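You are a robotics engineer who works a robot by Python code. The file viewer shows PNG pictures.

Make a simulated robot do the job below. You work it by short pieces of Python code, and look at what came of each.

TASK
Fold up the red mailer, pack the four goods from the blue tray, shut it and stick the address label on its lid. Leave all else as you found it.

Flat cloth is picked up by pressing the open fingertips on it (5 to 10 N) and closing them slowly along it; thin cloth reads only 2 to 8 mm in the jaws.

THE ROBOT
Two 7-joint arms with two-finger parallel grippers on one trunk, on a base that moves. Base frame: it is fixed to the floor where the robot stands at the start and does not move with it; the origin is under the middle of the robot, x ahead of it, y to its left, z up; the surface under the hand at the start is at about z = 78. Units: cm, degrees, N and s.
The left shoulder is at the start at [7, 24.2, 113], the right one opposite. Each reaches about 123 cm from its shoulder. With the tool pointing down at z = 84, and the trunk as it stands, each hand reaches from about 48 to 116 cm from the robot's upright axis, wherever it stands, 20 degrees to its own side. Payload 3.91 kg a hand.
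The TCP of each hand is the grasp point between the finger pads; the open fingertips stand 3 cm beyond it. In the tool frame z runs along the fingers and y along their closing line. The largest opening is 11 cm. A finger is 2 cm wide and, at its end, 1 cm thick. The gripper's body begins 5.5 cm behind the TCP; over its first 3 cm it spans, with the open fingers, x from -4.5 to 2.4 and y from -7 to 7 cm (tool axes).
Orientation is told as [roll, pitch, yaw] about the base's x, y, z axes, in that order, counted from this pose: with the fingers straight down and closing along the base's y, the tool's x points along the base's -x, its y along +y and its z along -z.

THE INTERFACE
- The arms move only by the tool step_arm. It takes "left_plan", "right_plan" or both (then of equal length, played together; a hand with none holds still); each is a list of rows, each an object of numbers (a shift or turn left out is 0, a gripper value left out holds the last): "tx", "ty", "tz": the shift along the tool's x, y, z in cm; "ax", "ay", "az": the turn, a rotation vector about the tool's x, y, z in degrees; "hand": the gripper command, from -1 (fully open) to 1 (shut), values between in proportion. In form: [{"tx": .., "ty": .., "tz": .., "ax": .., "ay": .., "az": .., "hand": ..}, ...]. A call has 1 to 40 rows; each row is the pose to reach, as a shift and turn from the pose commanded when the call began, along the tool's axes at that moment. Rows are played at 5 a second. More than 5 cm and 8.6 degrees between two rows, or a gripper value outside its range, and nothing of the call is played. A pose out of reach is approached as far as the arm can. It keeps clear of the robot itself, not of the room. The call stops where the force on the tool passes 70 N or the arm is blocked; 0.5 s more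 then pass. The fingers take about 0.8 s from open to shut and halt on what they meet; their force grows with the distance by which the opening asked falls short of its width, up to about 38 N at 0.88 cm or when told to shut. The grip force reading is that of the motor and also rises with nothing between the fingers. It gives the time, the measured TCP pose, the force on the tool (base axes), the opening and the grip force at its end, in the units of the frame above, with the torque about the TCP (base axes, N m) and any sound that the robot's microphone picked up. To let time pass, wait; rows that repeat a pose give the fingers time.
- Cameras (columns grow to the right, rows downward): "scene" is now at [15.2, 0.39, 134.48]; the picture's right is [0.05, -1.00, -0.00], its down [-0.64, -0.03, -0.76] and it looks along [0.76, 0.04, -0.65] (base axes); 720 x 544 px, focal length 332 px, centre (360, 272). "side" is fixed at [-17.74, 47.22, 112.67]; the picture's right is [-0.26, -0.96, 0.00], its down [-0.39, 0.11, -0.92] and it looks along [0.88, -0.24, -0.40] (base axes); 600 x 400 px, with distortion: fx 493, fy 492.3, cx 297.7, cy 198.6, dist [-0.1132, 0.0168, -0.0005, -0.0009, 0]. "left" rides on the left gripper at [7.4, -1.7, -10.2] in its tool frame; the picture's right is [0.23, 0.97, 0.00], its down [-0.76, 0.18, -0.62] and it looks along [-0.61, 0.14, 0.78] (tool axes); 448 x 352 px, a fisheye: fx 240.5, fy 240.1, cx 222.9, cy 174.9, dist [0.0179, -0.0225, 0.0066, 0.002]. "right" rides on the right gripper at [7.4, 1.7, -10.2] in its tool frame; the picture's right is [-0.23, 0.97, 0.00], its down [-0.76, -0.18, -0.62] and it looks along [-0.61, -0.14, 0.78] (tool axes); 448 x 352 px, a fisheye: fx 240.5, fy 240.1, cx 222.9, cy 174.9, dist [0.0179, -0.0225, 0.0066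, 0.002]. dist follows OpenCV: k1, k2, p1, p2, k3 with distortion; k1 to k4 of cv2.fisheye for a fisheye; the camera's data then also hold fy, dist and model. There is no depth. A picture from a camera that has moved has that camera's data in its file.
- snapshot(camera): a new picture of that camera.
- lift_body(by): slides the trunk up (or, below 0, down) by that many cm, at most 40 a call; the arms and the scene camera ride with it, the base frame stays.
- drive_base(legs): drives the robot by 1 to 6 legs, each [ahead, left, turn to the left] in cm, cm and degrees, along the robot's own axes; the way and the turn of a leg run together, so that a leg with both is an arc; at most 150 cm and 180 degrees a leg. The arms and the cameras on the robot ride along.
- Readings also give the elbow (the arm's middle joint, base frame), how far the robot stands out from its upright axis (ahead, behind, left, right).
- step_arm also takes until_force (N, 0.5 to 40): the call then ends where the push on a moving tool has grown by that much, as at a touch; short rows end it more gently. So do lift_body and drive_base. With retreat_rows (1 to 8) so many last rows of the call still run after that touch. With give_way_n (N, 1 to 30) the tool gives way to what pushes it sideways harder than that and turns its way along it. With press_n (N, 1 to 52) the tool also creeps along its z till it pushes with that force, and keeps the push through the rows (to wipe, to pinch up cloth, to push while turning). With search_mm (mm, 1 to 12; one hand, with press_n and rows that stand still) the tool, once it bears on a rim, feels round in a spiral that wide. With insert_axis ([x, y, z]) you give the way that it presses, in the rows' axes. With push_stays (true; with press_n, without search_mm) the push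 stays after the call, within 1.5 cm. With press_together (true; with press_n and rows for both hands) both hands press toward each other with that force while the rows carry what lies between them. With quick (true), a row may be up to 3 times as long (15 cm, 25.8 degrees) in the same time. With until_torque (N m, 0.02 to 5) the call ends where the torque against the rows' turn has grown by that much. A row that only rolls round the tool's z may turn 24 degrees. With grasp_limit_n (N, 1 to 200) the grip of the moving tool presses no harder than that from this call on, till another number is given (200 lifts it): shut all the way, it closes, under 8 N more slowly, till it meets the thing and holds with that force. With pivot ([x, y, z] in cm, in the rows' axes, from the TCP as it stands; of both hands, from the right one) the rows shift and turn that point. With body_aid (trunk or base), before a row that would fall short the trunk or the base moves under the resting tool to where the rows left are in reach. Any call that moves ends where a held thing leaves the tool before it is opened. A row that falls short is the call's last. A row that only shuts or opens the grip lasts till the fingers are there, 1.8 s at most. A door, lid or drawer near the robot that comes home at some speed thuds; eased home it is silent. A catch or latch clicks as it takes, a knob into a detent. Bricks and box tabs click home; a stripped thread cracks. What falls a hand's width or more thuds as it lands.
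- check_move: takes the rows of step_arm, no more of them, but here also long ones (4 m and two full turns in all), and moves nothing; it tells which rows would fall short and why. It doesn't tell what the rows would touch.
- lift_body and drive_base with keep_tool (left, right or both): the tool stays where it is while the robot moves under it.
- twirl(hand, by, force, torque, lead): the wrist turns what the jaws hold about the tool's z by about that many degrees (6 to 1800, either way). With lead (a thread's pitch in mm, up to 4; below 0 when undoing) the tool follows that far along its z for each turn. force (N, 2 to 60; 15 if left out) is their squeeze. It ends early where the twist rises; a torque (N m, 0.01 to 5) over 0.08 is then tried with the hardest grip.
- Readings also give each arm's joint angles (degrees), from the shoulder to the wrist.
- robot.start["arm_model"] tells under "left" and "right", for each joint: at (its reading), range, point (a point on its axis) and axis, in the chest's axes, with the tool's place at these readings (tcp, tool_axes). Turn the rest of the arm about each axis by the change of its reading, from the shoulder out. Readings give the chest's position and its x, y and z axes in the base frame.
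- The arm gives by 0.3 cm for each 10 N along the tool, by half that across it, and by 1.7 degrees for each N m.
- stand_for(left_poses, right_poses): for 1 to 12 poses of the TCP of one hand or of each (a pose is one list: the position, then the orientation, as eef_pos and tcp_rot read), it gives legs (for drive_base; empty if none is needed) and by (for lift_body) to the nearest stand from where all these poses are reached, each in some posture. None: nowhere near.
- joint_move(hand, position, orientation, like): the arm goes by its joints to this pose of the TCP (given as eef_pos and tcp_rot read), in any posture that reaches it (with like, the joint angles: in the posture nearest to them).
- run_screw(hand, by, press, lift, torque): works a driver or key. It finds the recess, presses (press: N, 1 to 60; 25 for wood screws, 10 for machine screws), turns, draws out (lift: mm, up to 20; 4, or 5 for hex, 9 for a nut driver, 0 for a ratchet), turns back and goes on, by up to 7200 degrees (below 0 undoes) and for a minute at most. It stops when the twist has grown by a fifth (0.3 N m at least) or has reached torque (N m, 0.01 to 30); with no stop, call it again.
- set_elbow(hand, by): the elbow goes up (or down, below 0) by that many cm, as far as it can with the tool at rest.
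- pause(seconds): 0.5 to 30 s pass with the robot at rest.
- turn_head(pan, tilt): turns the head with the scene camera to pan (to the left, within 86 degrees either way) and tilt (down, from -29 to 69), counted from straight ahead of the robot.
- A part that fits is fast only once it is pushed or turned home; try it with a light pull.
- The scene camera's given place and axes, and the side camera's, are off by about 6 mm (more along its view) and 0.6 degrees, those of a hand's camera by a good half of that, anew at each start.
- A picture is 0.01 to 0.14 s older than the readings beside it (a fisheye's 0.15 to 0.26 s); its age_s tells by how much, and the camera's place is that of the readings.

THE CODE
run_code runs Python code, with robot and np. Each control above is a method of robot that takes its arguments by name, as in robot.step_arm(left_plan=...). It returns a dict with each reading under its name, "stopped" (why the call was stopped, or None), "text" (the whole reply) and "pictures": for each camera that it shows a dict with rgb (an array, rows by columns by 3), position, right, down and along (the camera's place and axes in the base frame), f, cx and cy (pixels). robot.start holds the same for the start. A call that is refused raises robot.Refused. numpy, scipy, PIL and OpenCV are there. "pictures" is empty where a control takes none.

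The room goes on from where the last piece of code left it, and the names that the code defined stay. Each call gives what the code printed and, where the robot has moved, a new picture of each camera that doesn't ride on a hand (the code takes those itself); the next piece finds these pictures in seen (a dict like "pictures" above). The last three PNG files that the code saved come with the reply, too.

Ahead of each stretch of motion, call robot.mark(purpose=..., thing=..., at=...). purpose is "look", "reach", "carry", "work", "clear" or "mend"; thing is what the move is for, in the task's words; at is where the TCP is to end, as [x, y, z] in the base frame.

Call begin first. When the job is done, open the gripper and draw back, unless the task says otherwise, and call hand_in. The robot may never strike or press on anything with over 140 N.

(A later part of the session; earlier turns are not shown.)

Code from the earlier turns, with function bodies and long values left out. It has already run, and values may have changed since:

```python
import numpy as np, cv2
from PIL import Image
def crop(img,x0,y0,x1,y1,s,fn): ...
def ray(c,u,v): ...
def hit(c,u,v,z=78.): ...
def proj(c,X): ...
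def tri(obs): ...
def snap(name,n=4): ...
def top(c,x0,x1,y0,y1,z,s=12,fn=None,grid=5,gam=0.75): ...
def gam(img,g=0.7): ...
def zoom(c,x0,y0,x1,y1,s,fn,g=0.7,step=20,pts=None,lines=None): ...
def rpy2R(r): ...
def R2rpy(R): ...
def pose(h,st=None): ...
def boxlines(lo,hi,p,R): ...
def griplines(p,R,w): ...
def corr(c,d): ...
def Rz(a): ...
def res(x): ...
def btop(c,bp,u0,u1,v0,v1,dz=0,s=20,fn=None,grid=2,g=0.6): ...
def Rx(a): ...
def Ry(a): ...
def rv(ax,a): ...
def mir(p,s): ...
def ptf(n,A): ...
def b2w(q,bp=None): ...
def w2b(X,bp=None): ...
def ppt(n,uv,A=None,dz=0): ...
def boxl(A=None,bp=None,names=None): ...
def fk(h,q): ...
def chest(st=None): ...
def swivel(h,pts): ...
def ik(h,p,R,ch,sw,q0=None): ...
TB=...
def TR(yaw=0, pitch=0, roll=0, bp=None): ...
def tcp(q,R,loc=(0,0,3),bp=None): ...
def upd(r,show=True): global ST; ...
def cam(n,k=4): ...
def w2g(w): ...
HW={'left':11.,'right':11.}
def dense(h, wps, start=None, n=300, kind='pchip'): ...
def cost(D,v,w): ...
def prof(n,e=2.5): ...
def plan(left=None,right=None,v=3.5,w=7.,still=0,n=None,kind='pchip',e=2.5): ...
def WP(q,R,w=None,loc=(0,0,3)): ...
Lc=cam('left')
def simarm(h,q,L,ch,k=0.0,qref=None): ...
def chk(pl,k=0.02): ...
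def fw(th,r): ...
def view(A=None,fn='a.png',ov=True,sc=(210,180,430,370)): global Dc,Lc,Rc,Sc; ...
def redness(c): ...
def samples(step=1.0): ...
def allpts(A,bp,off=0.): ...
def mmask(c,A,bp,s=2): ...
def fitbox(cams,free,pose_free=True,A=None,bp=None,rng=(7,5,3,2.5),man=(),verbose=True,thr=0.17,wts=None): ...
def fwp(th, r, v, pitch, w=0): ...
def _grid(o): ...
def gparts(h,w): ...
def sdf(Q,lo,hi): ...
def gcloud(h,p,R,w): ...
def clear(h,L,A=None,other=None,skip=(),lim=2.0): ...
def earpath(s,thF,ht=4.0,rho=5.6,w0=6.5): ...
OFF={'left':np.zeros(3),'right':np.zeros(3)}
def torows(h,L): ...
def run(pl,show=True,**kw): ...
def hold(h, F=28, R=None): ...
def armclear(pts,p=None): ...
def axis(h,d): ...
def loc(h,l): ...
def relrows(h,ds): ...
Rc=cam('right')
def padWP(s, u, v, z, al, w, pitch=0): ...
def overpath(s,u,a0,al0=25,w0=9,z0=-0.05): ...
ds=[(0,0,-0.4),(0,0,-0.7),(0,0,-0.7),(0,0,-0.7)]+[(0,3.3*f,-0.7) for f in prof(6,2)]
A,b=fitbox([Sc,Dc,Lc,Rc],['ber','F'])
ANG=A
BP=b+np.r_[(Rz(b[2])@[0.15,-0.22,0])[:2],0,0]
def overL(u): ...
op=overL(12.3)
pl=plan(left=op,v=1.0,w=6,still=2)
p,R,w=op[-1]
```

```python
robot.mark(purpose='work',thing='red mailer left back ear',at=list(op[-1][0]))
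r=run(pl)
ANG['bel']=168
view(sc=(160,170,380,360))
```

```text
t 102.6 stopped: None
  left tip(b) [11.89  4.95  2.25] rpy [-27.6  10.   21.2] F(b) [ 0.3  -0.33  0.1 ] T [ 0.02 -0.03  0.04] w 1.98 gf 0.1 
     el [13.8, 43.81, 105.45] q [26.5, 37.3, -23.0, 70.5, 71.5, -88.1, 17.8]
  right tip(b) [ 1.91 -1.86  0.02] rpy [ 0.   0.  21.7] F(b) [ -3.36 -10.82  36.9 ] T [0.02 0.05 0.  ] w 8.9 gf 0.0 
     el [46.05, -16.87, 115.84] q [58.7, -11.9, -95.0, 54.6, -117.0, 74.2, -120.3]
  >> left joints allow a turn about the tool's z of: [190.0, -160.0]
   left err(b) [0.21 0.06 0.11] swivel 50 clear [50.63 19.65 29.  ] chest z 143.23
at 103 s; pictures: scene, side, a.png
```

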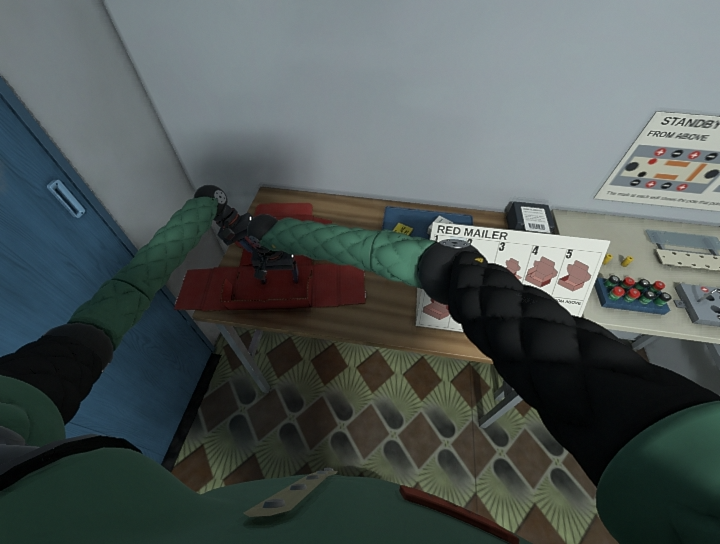

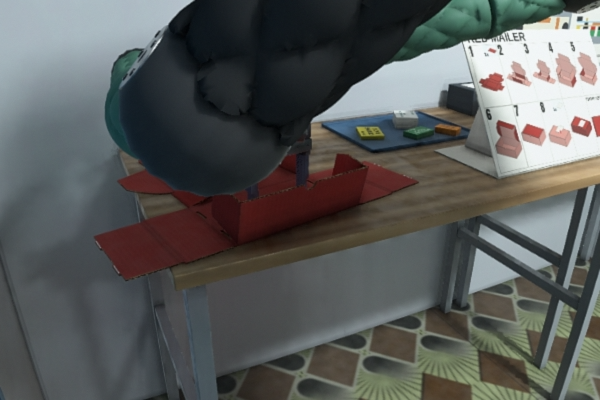

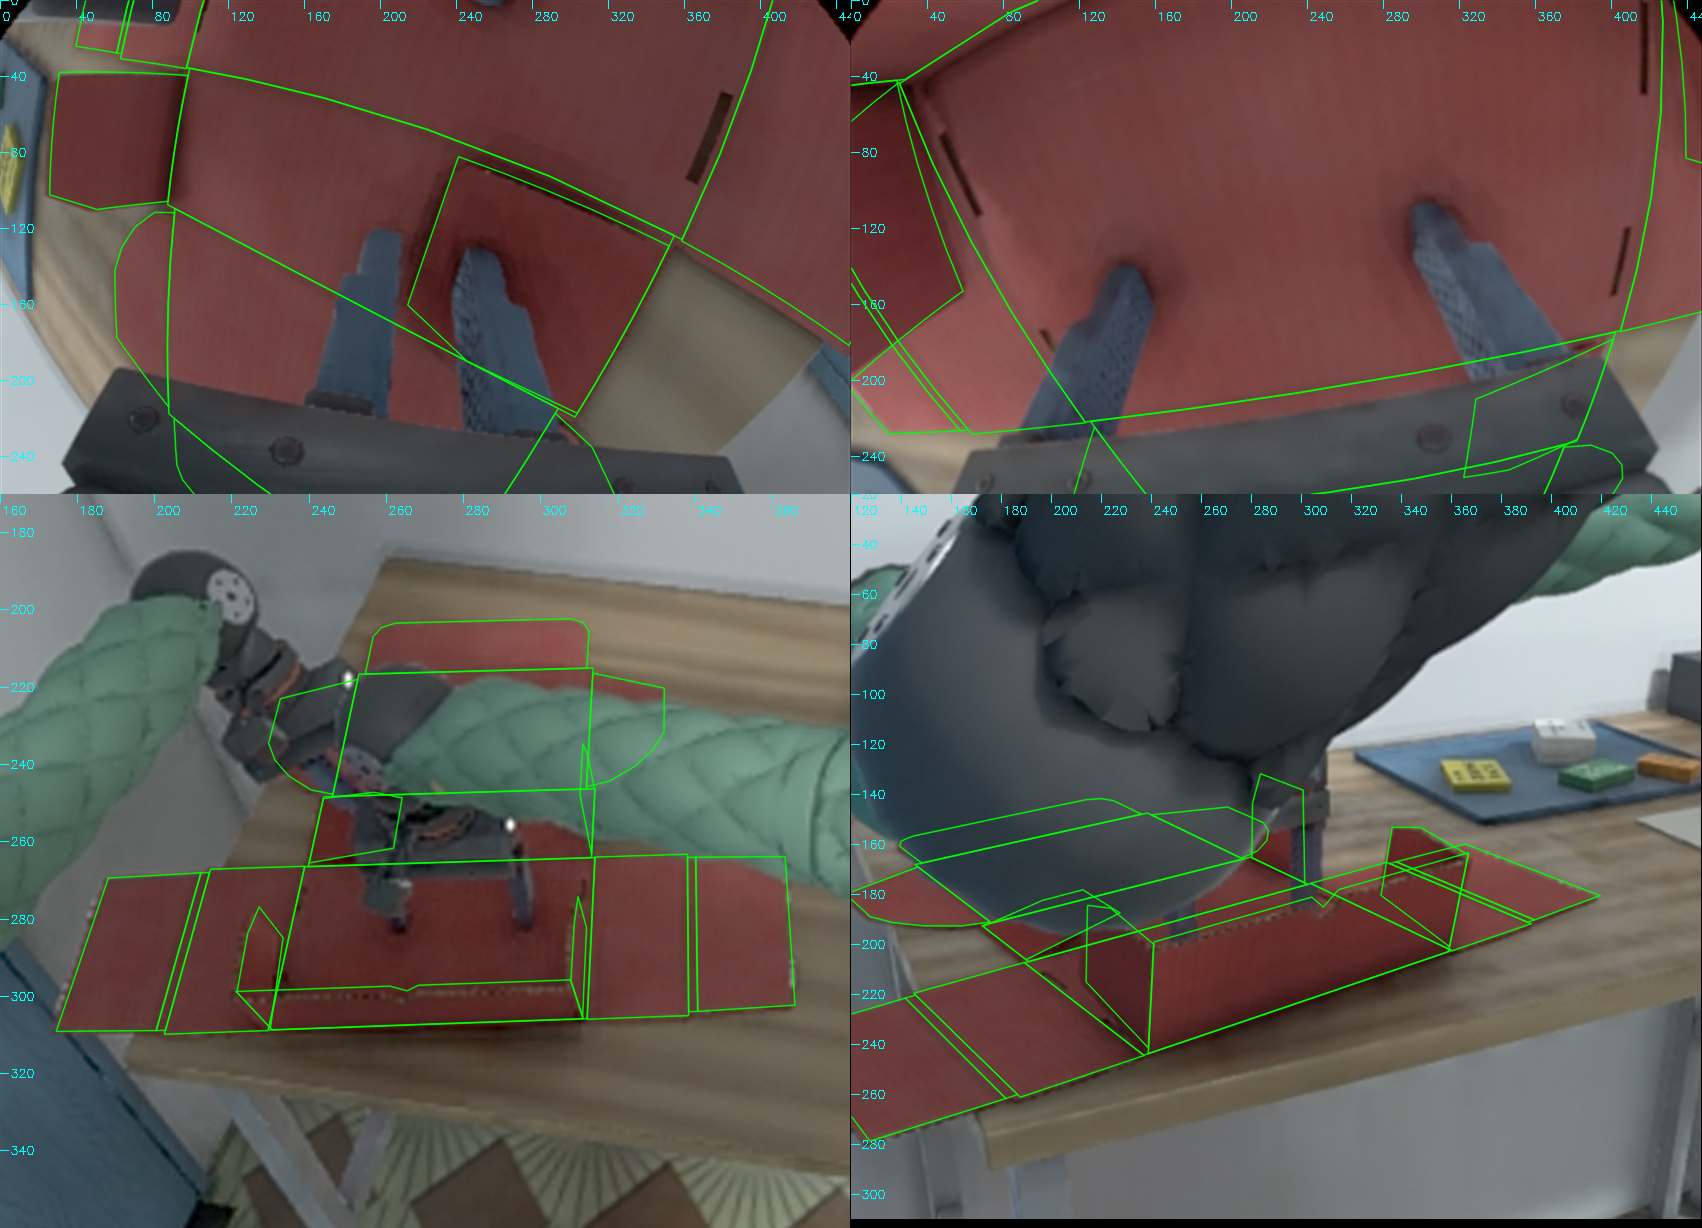

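```python
p,R,w=op[-1];deep=(p+[0,0,-0.35],R,w)
def arcL(th,al,w,pt,u=11.8,r=6.0):
    t=np.radians(th);return padWP(1,u,11.75+r*np.cos(t)+.15*np.sin(t),r*np.sin(t)-.15*np.cos(t),al,w,pt)
PV=(0,0,1.7)
def raiseWP(th,pitch,w,h=4.9,e=5.3):
    t=np.radians(th);return WP((7.9+h*np.cos(t)-e*np.sin(t),11.75,h*np.sin(t)+e*np.cos(t)),TR(0,pitch,0),w,PV)
L=plan(left=[arcL(145,24,2.4,-10),arcL(120,15,2.6,-11,12.1),arcL(98,5,2.6,-12,12.4,5.6),raiseWP(0,-12,2.2)],v=1.3,w=5)['left']
pl={'left':[deep,deep]+L}
clear('left',pl['left'],skip=('bel',),lim=2.5)
robot.mark(purpose='reach',thing='red mailer left back ear',at=list(L[-1][0]))
run(pl)
r=upd(robot.step_arm(left_plan=[{'hand':1}],grasp_limit_n=14));HW['left']=0
ANG['bel']=90
view(sc=(160,170,380,360))
ths=np.linspace(0,90,10);rw_=[raiseWP(t,-12+32*t/90,0) for t in ths]
clear('left',rw_,lambda i:{**ANG,'B':ths[i]},skip=('bel',),lim=3);chk(plan(left=rw_,v=0.9))
```

```text
left 12 near: {('f+', 'B'): (0.72, 0), ('f-', 'B'): (2.11, 0), ('low', 'z'): (0.71, 1)}
t 105.5 stopped: None
  left tip(b) [12.29 11.6   3.71] rpy [-0.2 12.2 21.6] F(b) [-0.02 -0.32 -0.8 ] T [0.   0.03 0.  ] w 2.28 gf 0.2 
     el [16.04, 47.04, 109.76] q [33.2, 41.3, -34.7, 72.3, 54.8, -97.1, 23.7]
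  right tip(b) [ 1.9  -1.86  0.02] rpy [ 0.   0.  21.7] F(b) [-3.2  -9.59 35.9 ] T [ 0.    0.09 -0.05] w 8.9 gf 0.0 
     el [46.31, -16.9, 115.65] q [58.7, -11.8, -95.0, 54.7, -117.0, 74.2, -120.2]
  >> left joints allow a turn about the tool's z of: [200.0, -180.0]
   left err(b) [-0.23 -0.14 -0.32] swivel 58 clear [52.44 17.28 27.3 ] chest z 143.23
t 107.7 stopped: None
  left tip(b) [12.26 11.7   3.74] rpy [ 0.1 12.3 21.3] F(b) [-3.09  0.88  1.7 ] T [ 0.11 -0.04 -0.04] w 0.24 gf 15.4 
     el [16.26, 46.98, 109.73] q [33.3, 41.3, -34.9, 72.0, 54.7, -97.3, 23.5]
  right tip(b) [ 1.9  -1.85  0.02] rpy [ 0.   0.  21.7] F(b) [-3.04 -9.44 35.8 ] T [ 0.02  0.07 -0.02] w 8.9 gf 0.1 
     el [46.18, -16.9, 115.68] q [58.7, -11.9, -95.0, 54.6, -117.0, 74.2, -120.3]
  >> left joints allow a turn about the tool's z of: [200.0, -180.0]
left 10 near: {('body', 'otherhand'): (1.57, 7), ('f+', 'fel'): (2.17, 9), ('f-', 'fel'): (2.17, 9)}
{'left': 17} every row is in reach
   left clear card/leftwall/backwall [48.98  9.47 26.53] q [  8.  51. -26. 102.  37. -70.  40.] max|j6| 97.0 sw 67.0
at 108 s; pictures: scene, side, a.png
```

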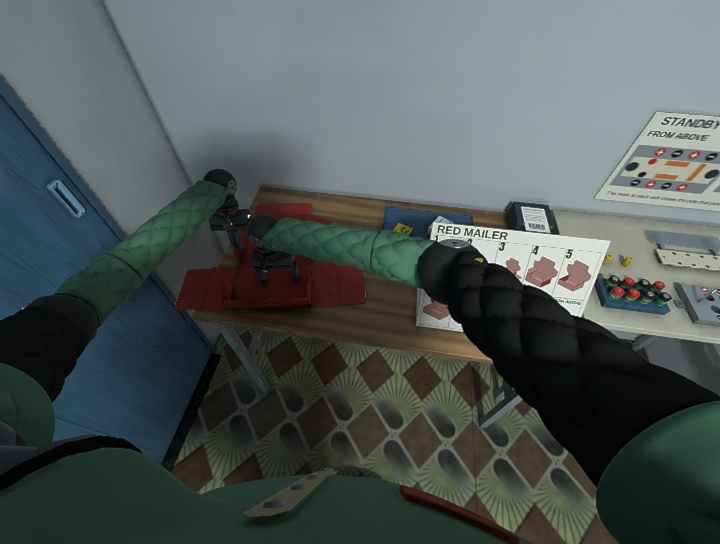

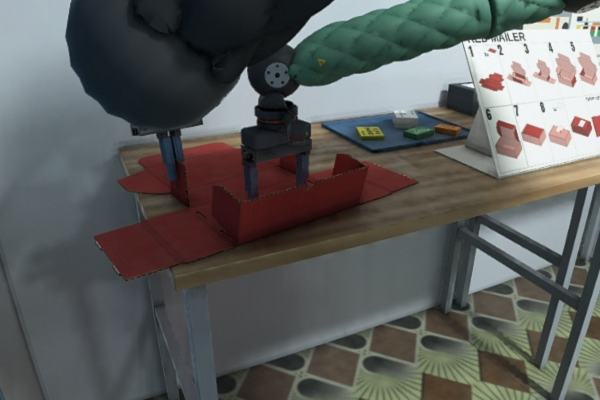

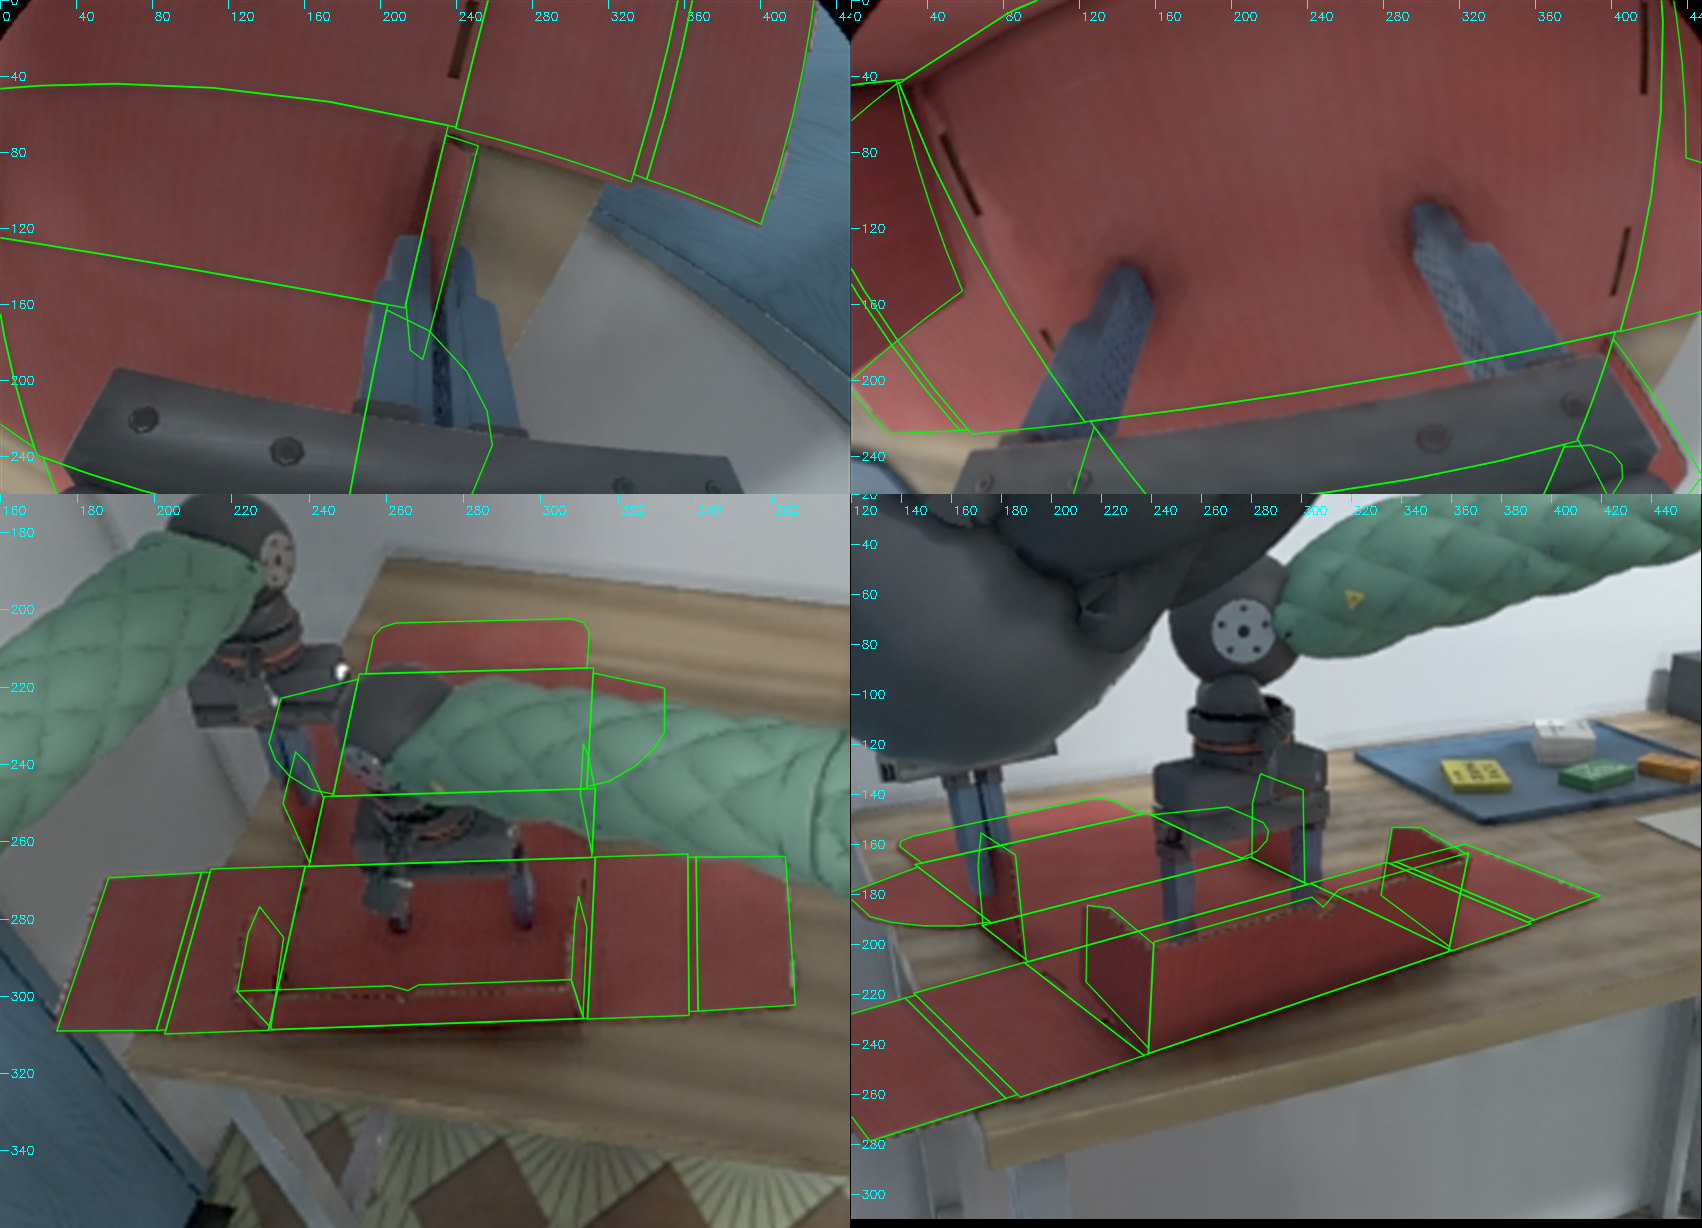

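```python
q=loc('left',PV);hh,ee=q[0]-7.9,q[2];print(hh,ee)
ths=np.linspace(0,87,10)[1:];rw_=[raiseWP(t,-12+32*t/90,0,hh,ee) for t in ths]
robot.mark(purpose='work',thing='red mailer back wall',at=list(rw_[-1][0]))
r=run(plan(left=rw_,v=0.8,still=2,e=3))
ANG['B']=85
view(sc=(150,130,400,350))
```

```text
4.639682000481741 5.009025053272779
t 111.8 stopped: None
  left tip(b) [ 3.78 11.77  4.1 ] rpy [ -0.1 -19.9  21.8] F(b) [3.17 3.17 8.1 ] T [ 0.23 -0.25  0.15] w 0.27 gf 14.9 
     el [-1.42, 51.71, 110.17] q [9.8, 52.8, -28.1, 102.1, 37.6, -69.3, 41.5]
  right tip(b) [ 1.8  -1.88 -0.11] rpy [ 0.  -0.1 21.9] F(b) [-2.52 -8.68 36.3 ] T [0.03 0.1  0.08] w 8.9 gf 0.1 
     el [46.03, -16.49, 115.91] q [58.7, -12.0, -95.0, 54.2, -116.8, 74.1, -120.7]
  >> left joints allow a turn about the tool's z of: [230.0, -70.0]
   left err(b) [0.17 0.01 0.42] swivel 68 clear [49.08  8.66 42.5 ] chest z 143.11
at 112 s; pictures: scene, side, a.png
```

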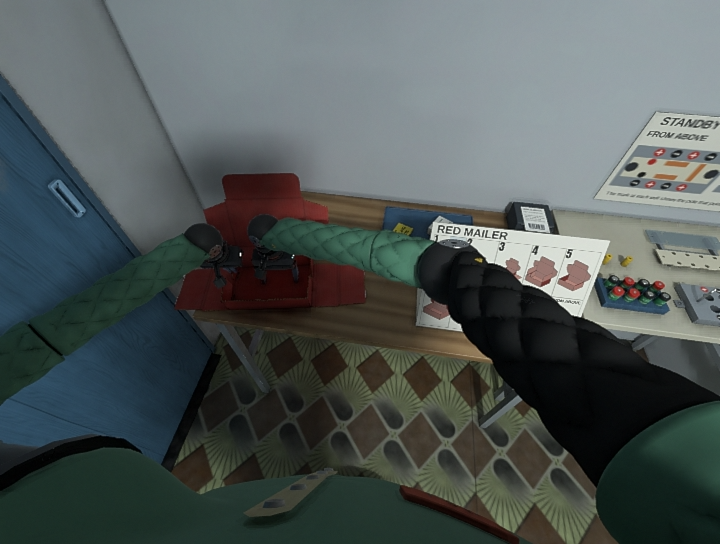

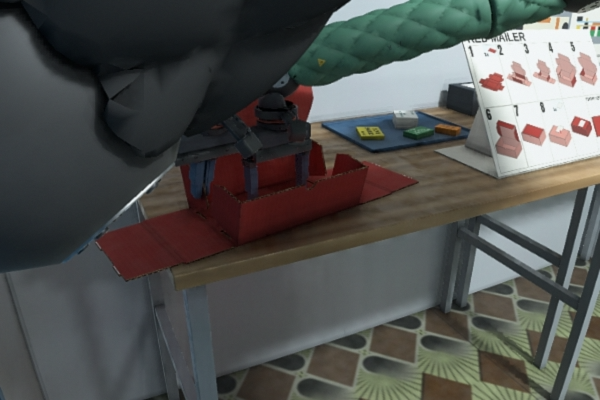

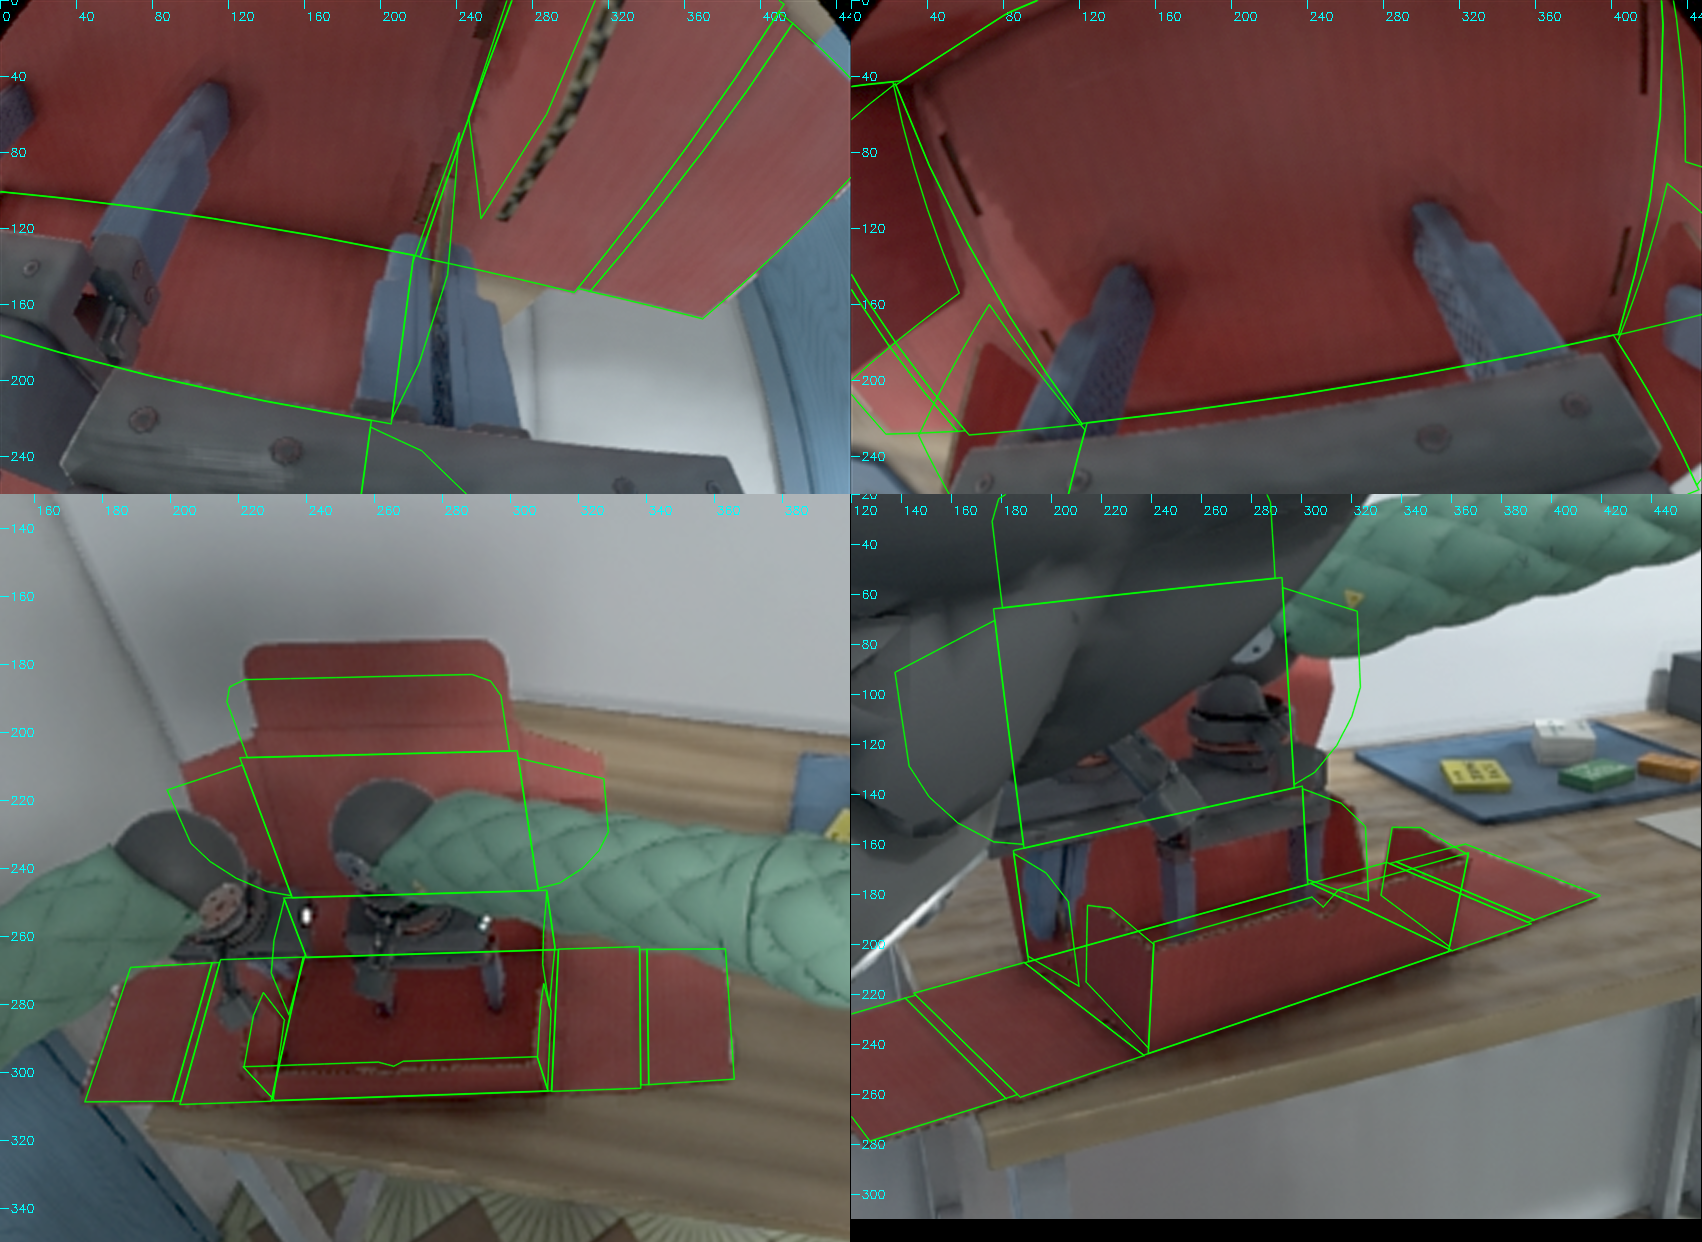

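```python
A,b=fitbox([Sc,Dc,Lc,Rc],['B','lid','T','ber','F'],A={**ANG,'B':74,'lid':-3},man=[(Rc,'ber',(8.3,-19.25),(72.6,181.6))])
a1=zoom(Dc,160,70,400,260,4,None,0.6,10,lines=boxl(A,b))
a2=zoom(Lc,120,0,360,200,4,None,0.6,10,lines=boxl(A,b))
Image.fromarray(np.hstack([a1[:760],a2[:760]])).save('a.png')
zoom(Sc,170,160,380,320,6,'b.png',0.55,10,lines=boxl(A,b));
```

```text
fit [54.58 31.57 21.11 78.25] [0.03 0.03 0.08] {'B': (69.4, 0.5), 'lid': (3.8, 1.1), 'T': (2.5, 3.8), 'ber': (91.6, 1.1), 'F': (80.0, 1.2)} n [65, 94, 17, 10] rms 1.01
at 112 s; pictures: a.png, b.png
```

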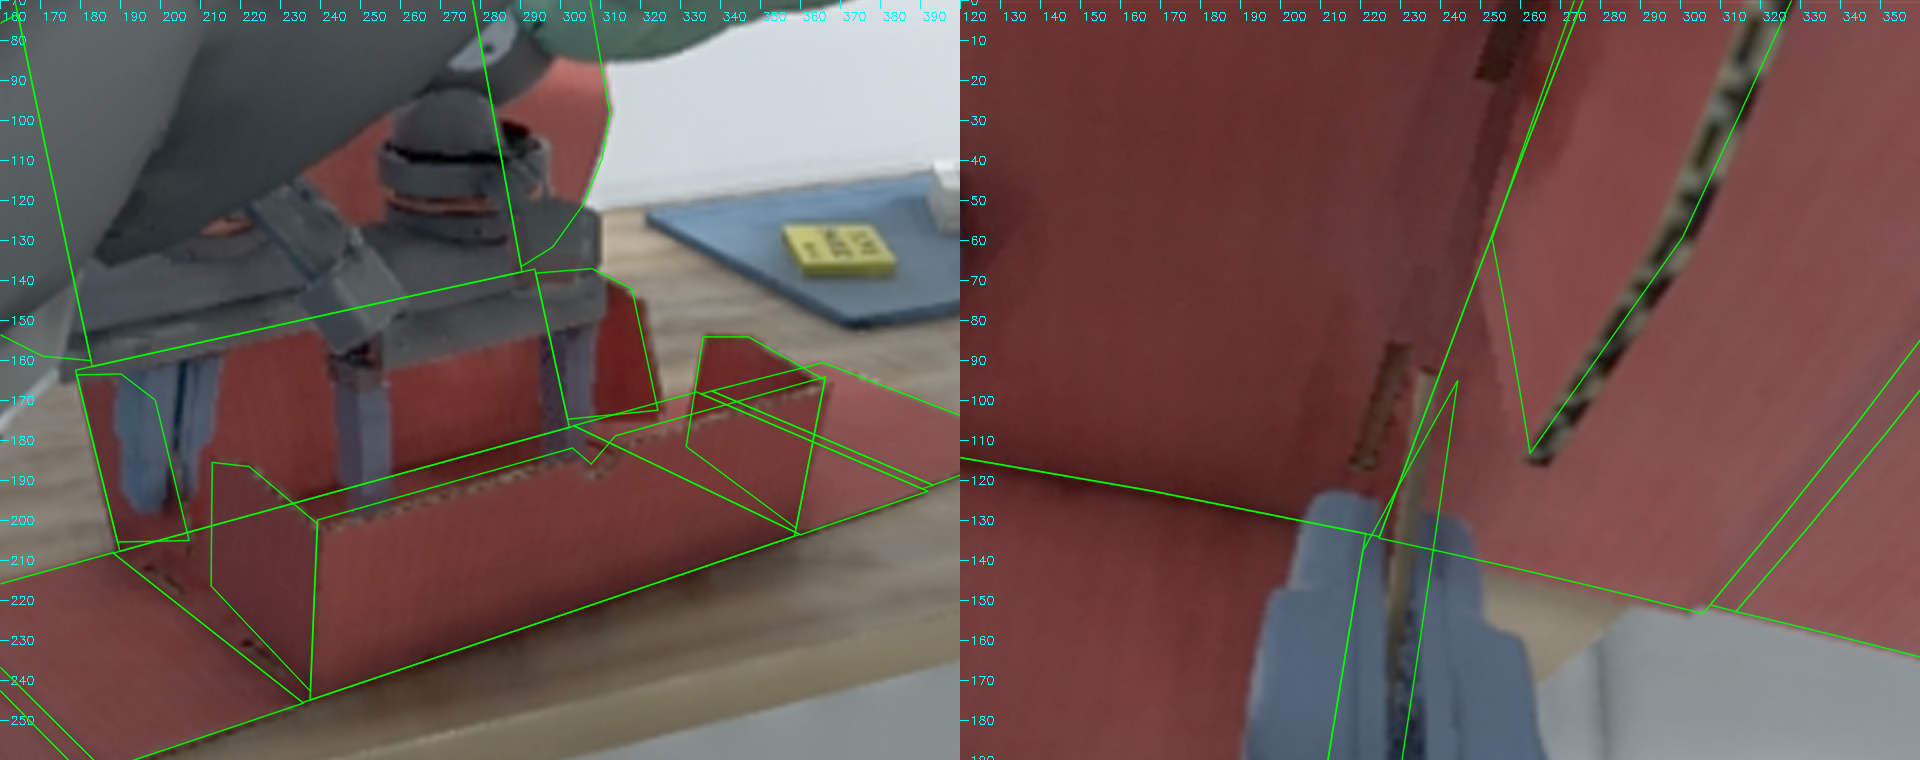

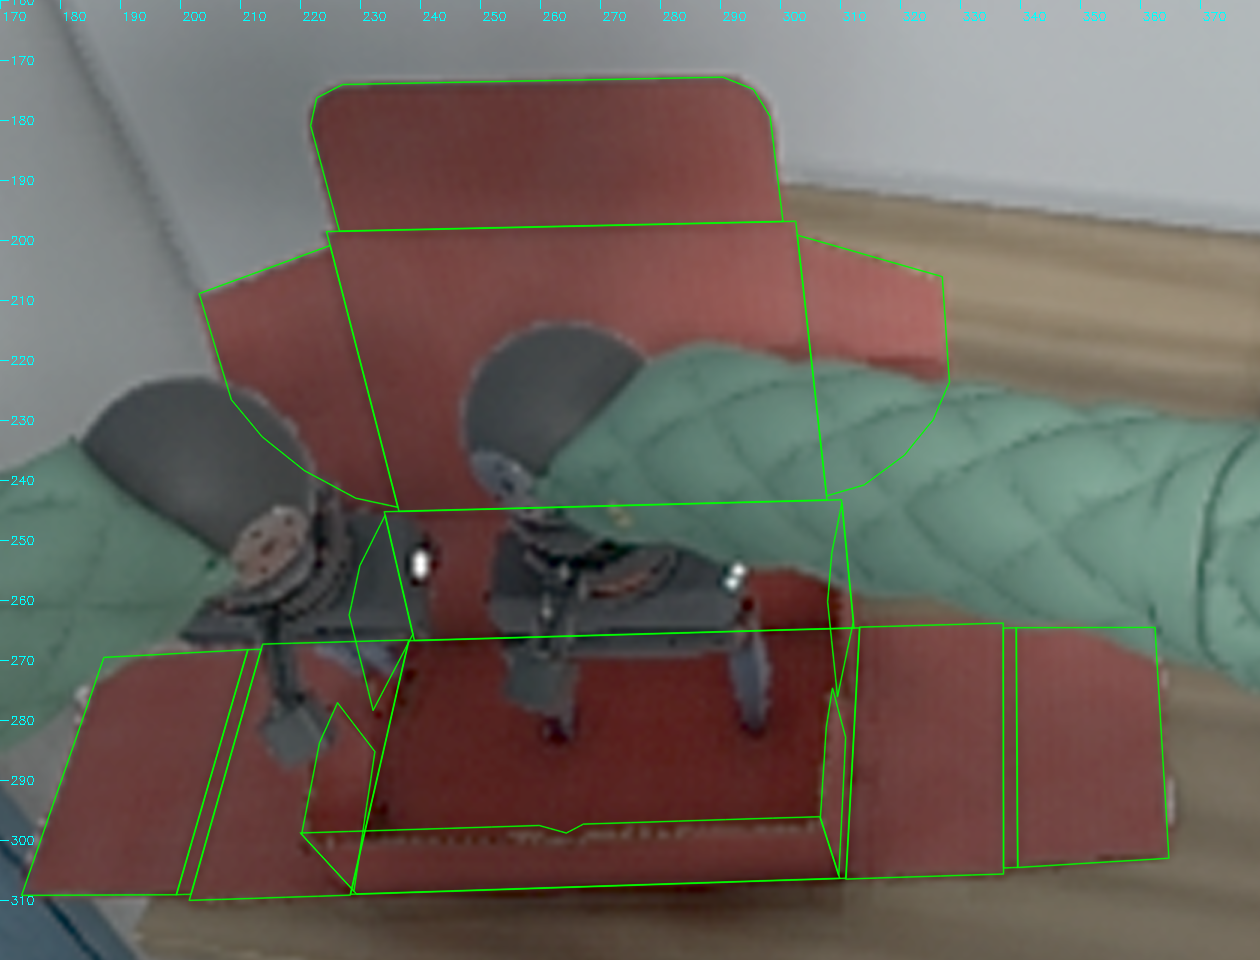

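```python
ANG=dict(A);ANG.update(B=71,lid=1,T=0,F=79)
OFF['left']=np.array([0,0,-0.25])
PV2=(0,0,0.9);q=loc('left',PV2);rr=np.hypot(q[0]-7.9,q[2]);a0=np.degrees(np.arctan2(q[2],q[0]-7.9));print(q,rr,a0)
rw_=[WP((7.9+rr*np.cos(np.radians(a0+d)),11.75,rr*np.sin(np.radians(a0+d))-0.2),TR(0,20+d/9,0),0,PV2) for d in (6,12,18)]
clear('left',rw_,lambda i:{**ANG,'B':77+6*i},skip=('bel',),lim=2)
robot.mark(purpose='work',thing='red mailer back wall',at=list(rw_[-1][0]))
r=run(plan(left=rw_,v=0.5,still=2,e=2))
ANG['B']=86
view(sc=(150,130,400,350))
A,b=fitbox([Sc,Dc,Lc,Rc],['B','lid','F'])
```

```text
[ 3.07 11.77  6.07] 7.760052430638956 128.49215178832992
left 3 near: {('body', 'otherhand'): (1.62, 0), ('f+', 'fel'): (0.69, 2), ('f-', 'fel'): (0.69, 2), ('f+', 'base'): (1.77, 2), ('f-', 'base'): (1.77, 2), ('body', 'fel'): (1.46, 2), ('f+', 'ol'): (1.76, 2), ('f-', 'ol'): (1.79, 2), ('low', 'z'): (1.76, 2)}
t 113.9 stopped: None
  left tip(b) [ 2.21 11.69  2.31] rpy [ -0.1 -21.9  21.4] F(b) [2.56 2.44 4.9 ] T [ 0.09 -0.24  0.15] w 0.27 gf 14.3 
     el [-3.27, 51.68, 109.73] q [6.8, 53.0, -27.8, 103.0, 34.6, -66.0, 42.9]
  right tip(b) [ 1.8  -1.88 -0.11] rpy [ 0.  -0.1 21.9] F(b) [-4.53 -8.86 35.7 ] T [0.   0.09 0.05] w 8.9 gf 0.1 
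     el [46.03, -16.49, 115.91] q [58.7, -12.0, -95.0, 54.2, -116.8, 74.1, -120.8]
  >> left joints allow a turn about the tool's z of: [240.0, -190.0]
   left err(b) [ 0.   -0.05  0.17] swivel 70 clear [48.8   8.43 44.37] chest z 143.11
fit [54.51 31.58 21.2  78.25] [0.03 0.04 0.08] {'B': (87.5, 1.0), 'lid': (1.6, 1.6), 'F': (79.8, 1.2)} n [65, 86, 17, 7] rms 0.93
at 114 s; pictures: scene, side, a.png
```

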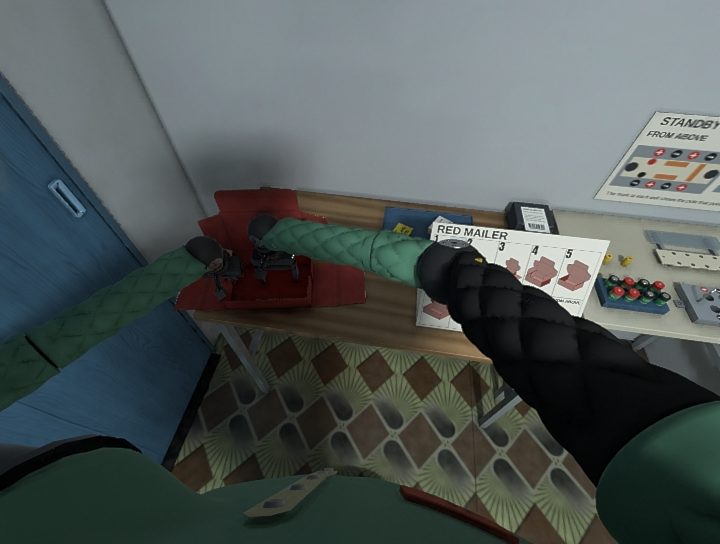

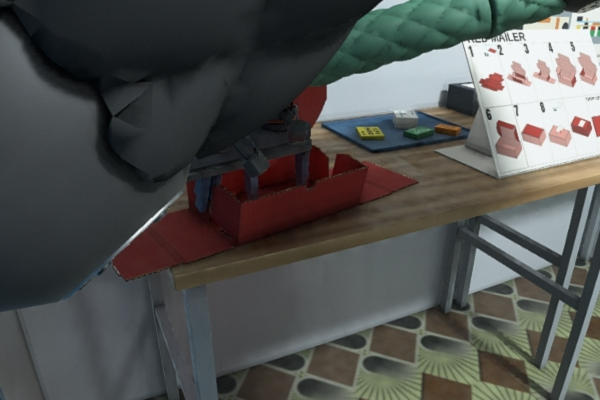

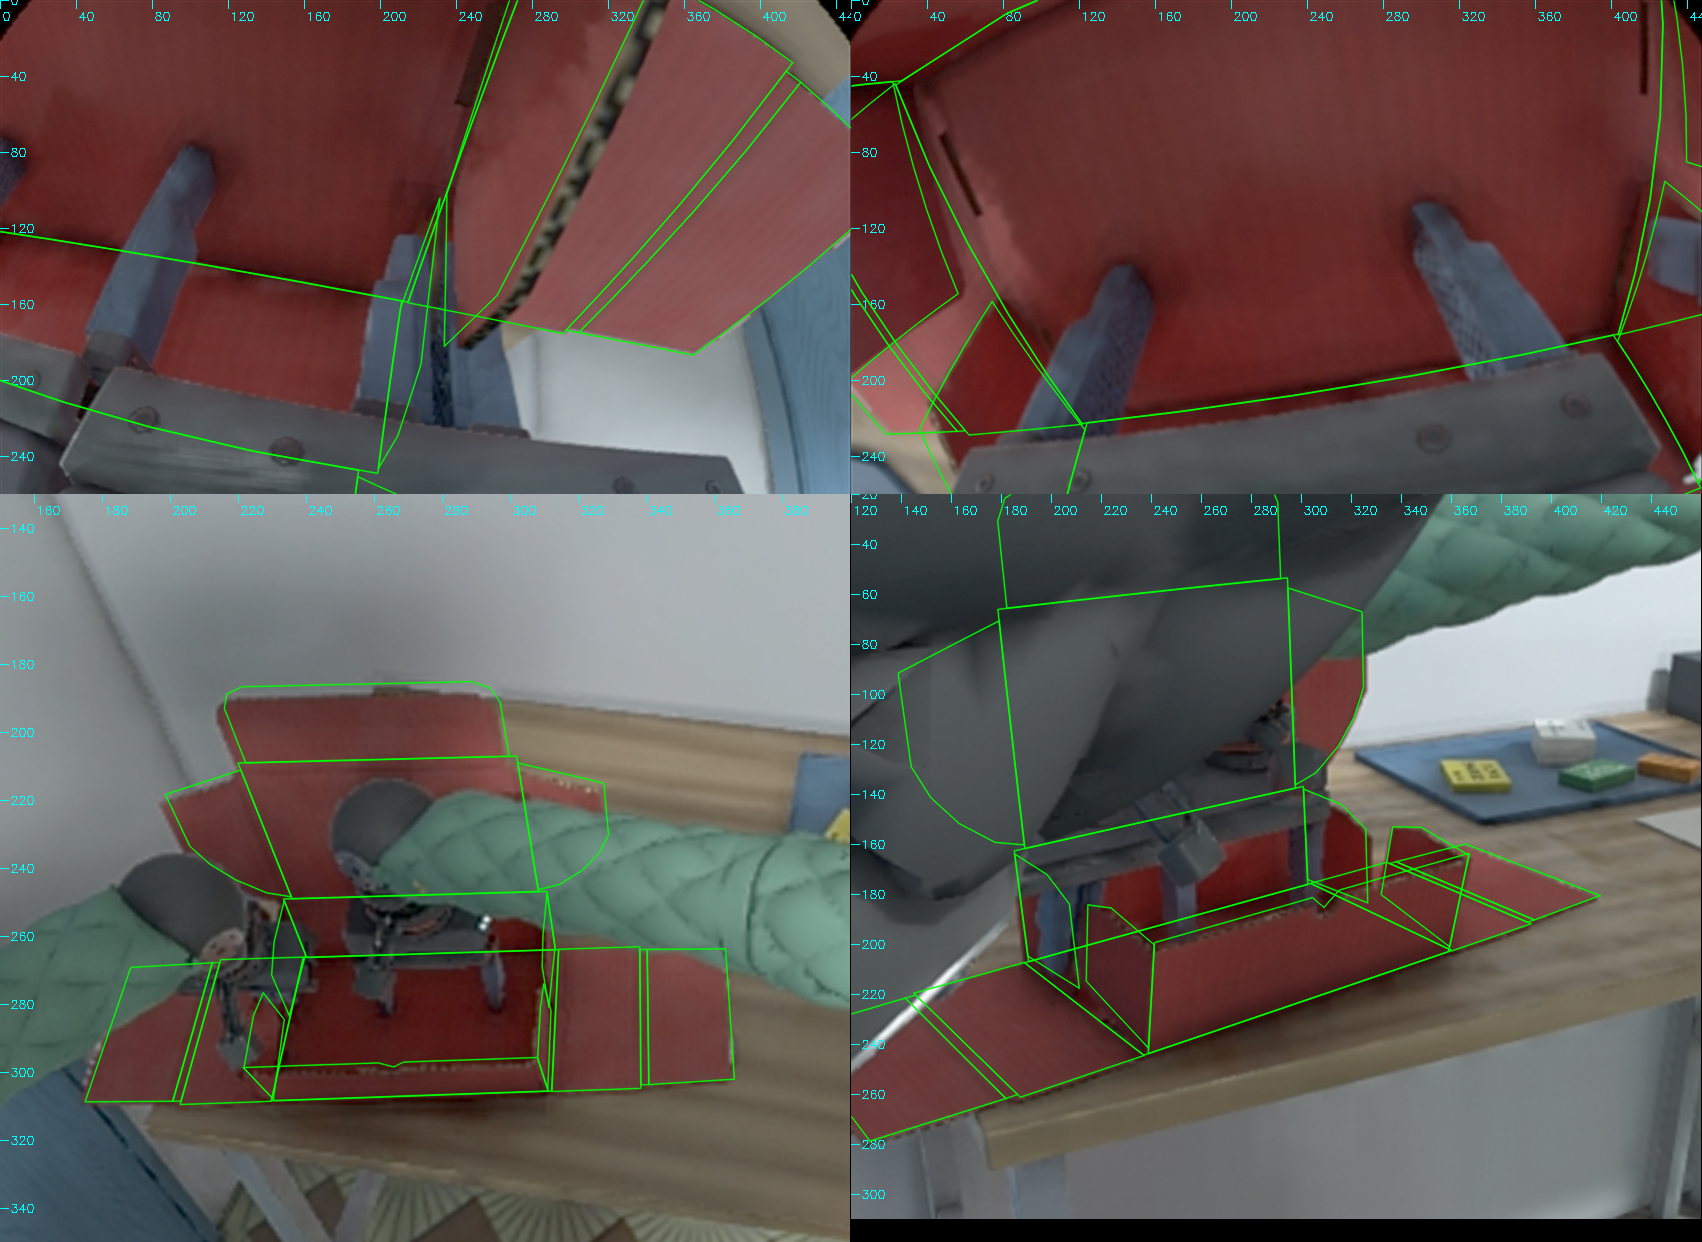

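```python
ANG.update(B=88,lid=0.5,F=79,ber=91,fer=89)
RP=TR(-90,3.4,0)
rw=[WP((1,-2.5,5),TR(-2,3,0),8.5),WP((-1,-5,9.5),TR(-25,6,0),7.5),WP((-2,-10,10.2),TR(-70,5,0),6.5),WP((-1.9,-11.8,9.4),RP,6.2)]
pl=plan(right=rw,v=2.2,w=7.5)
clear('right',pl['right'],lim=2);chk(pl)
```

```text
right 17 near: {('f+', 'base'): (0.32, 0), ('f-', 'base'): (0.32, 0), ('body', 'lid'): (1.95, 0), ('wrist', 'lid'): (1.8, 0), ('wrist', 'T'): (1.92, 0), ('body', 'otherhand'): (1.61, 0), ('low', 'z'): (0.31, 0), ('f+', 'otherhand'): (1.91, 1), ('f-', 'fer'): (1.29, 16)}
{'right': 17} every row is in reach
   right clear card/leftwall/backwall [13.62 46.47 38.09] q [  62.    4.  -92.   80. -120.   81.  -22.] max|j6| 81.0 sw 75.0
at 114 s; pictures: scene, side
```

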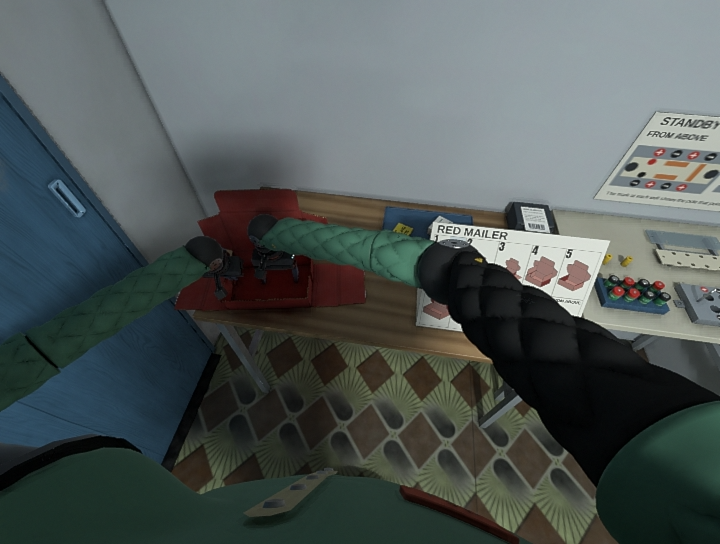

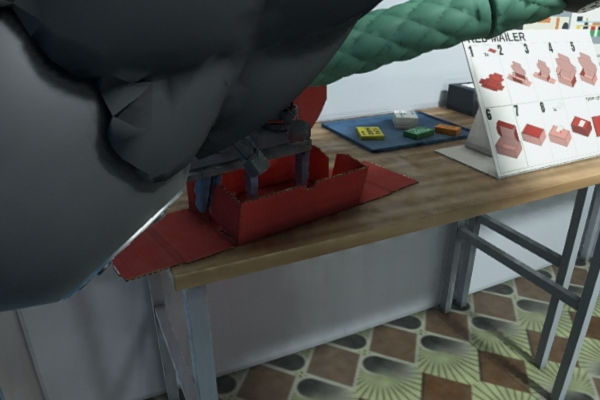

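```python
OFF['right']=np.array([0,0,-1.6])
robot.mark(purpose='reach',thing='red mailer right ears',at=list(rw[-1][0]))
r=run(pl)
view(sc=(150,130,400,350))
zoom(Rc,100,60,380,220,5,'b.png',0.6,10,lines=boxl(names=['fer','ber','or','base']));
```

```text
t 117.9 stopped: None
  left tip(b) [ 2.14 11.67  2.09] rpy [ -0.2 -21.6  21.1] F(b) [-0.47  0.18  4.5 ] T [ 0.11 -0.12  0.03] w 0.28 gf 14.2 
     el [-3.26, 51.82, 110.12] q [6.7, 53.2, -27.8, 103.5, 34.8, -66.1, 42.9]
  right tip(b) [ -1.93 -11.79   9.76] rpy [  3.4  -0.1 -68.8] F(b) [-0.43  0.27  1.3 ] T [ 0.02  0.05 -0.01] w 6.2 gf 0.1 
     el [48.35, -30.93, 111.46] q [53.6, 3.4, -80.0, 82.5, -130.5, 89.9, -26.1]
  >> right joints allow a turn about the tool's z of: [220.0, -150.0]
   right err(b) [-0.03  0.02  0.36] swivel 61 clear [13.96 56.83 40.58] chest z 143.05
at 118 s; pictures: scene, side, a.png, b.png
```

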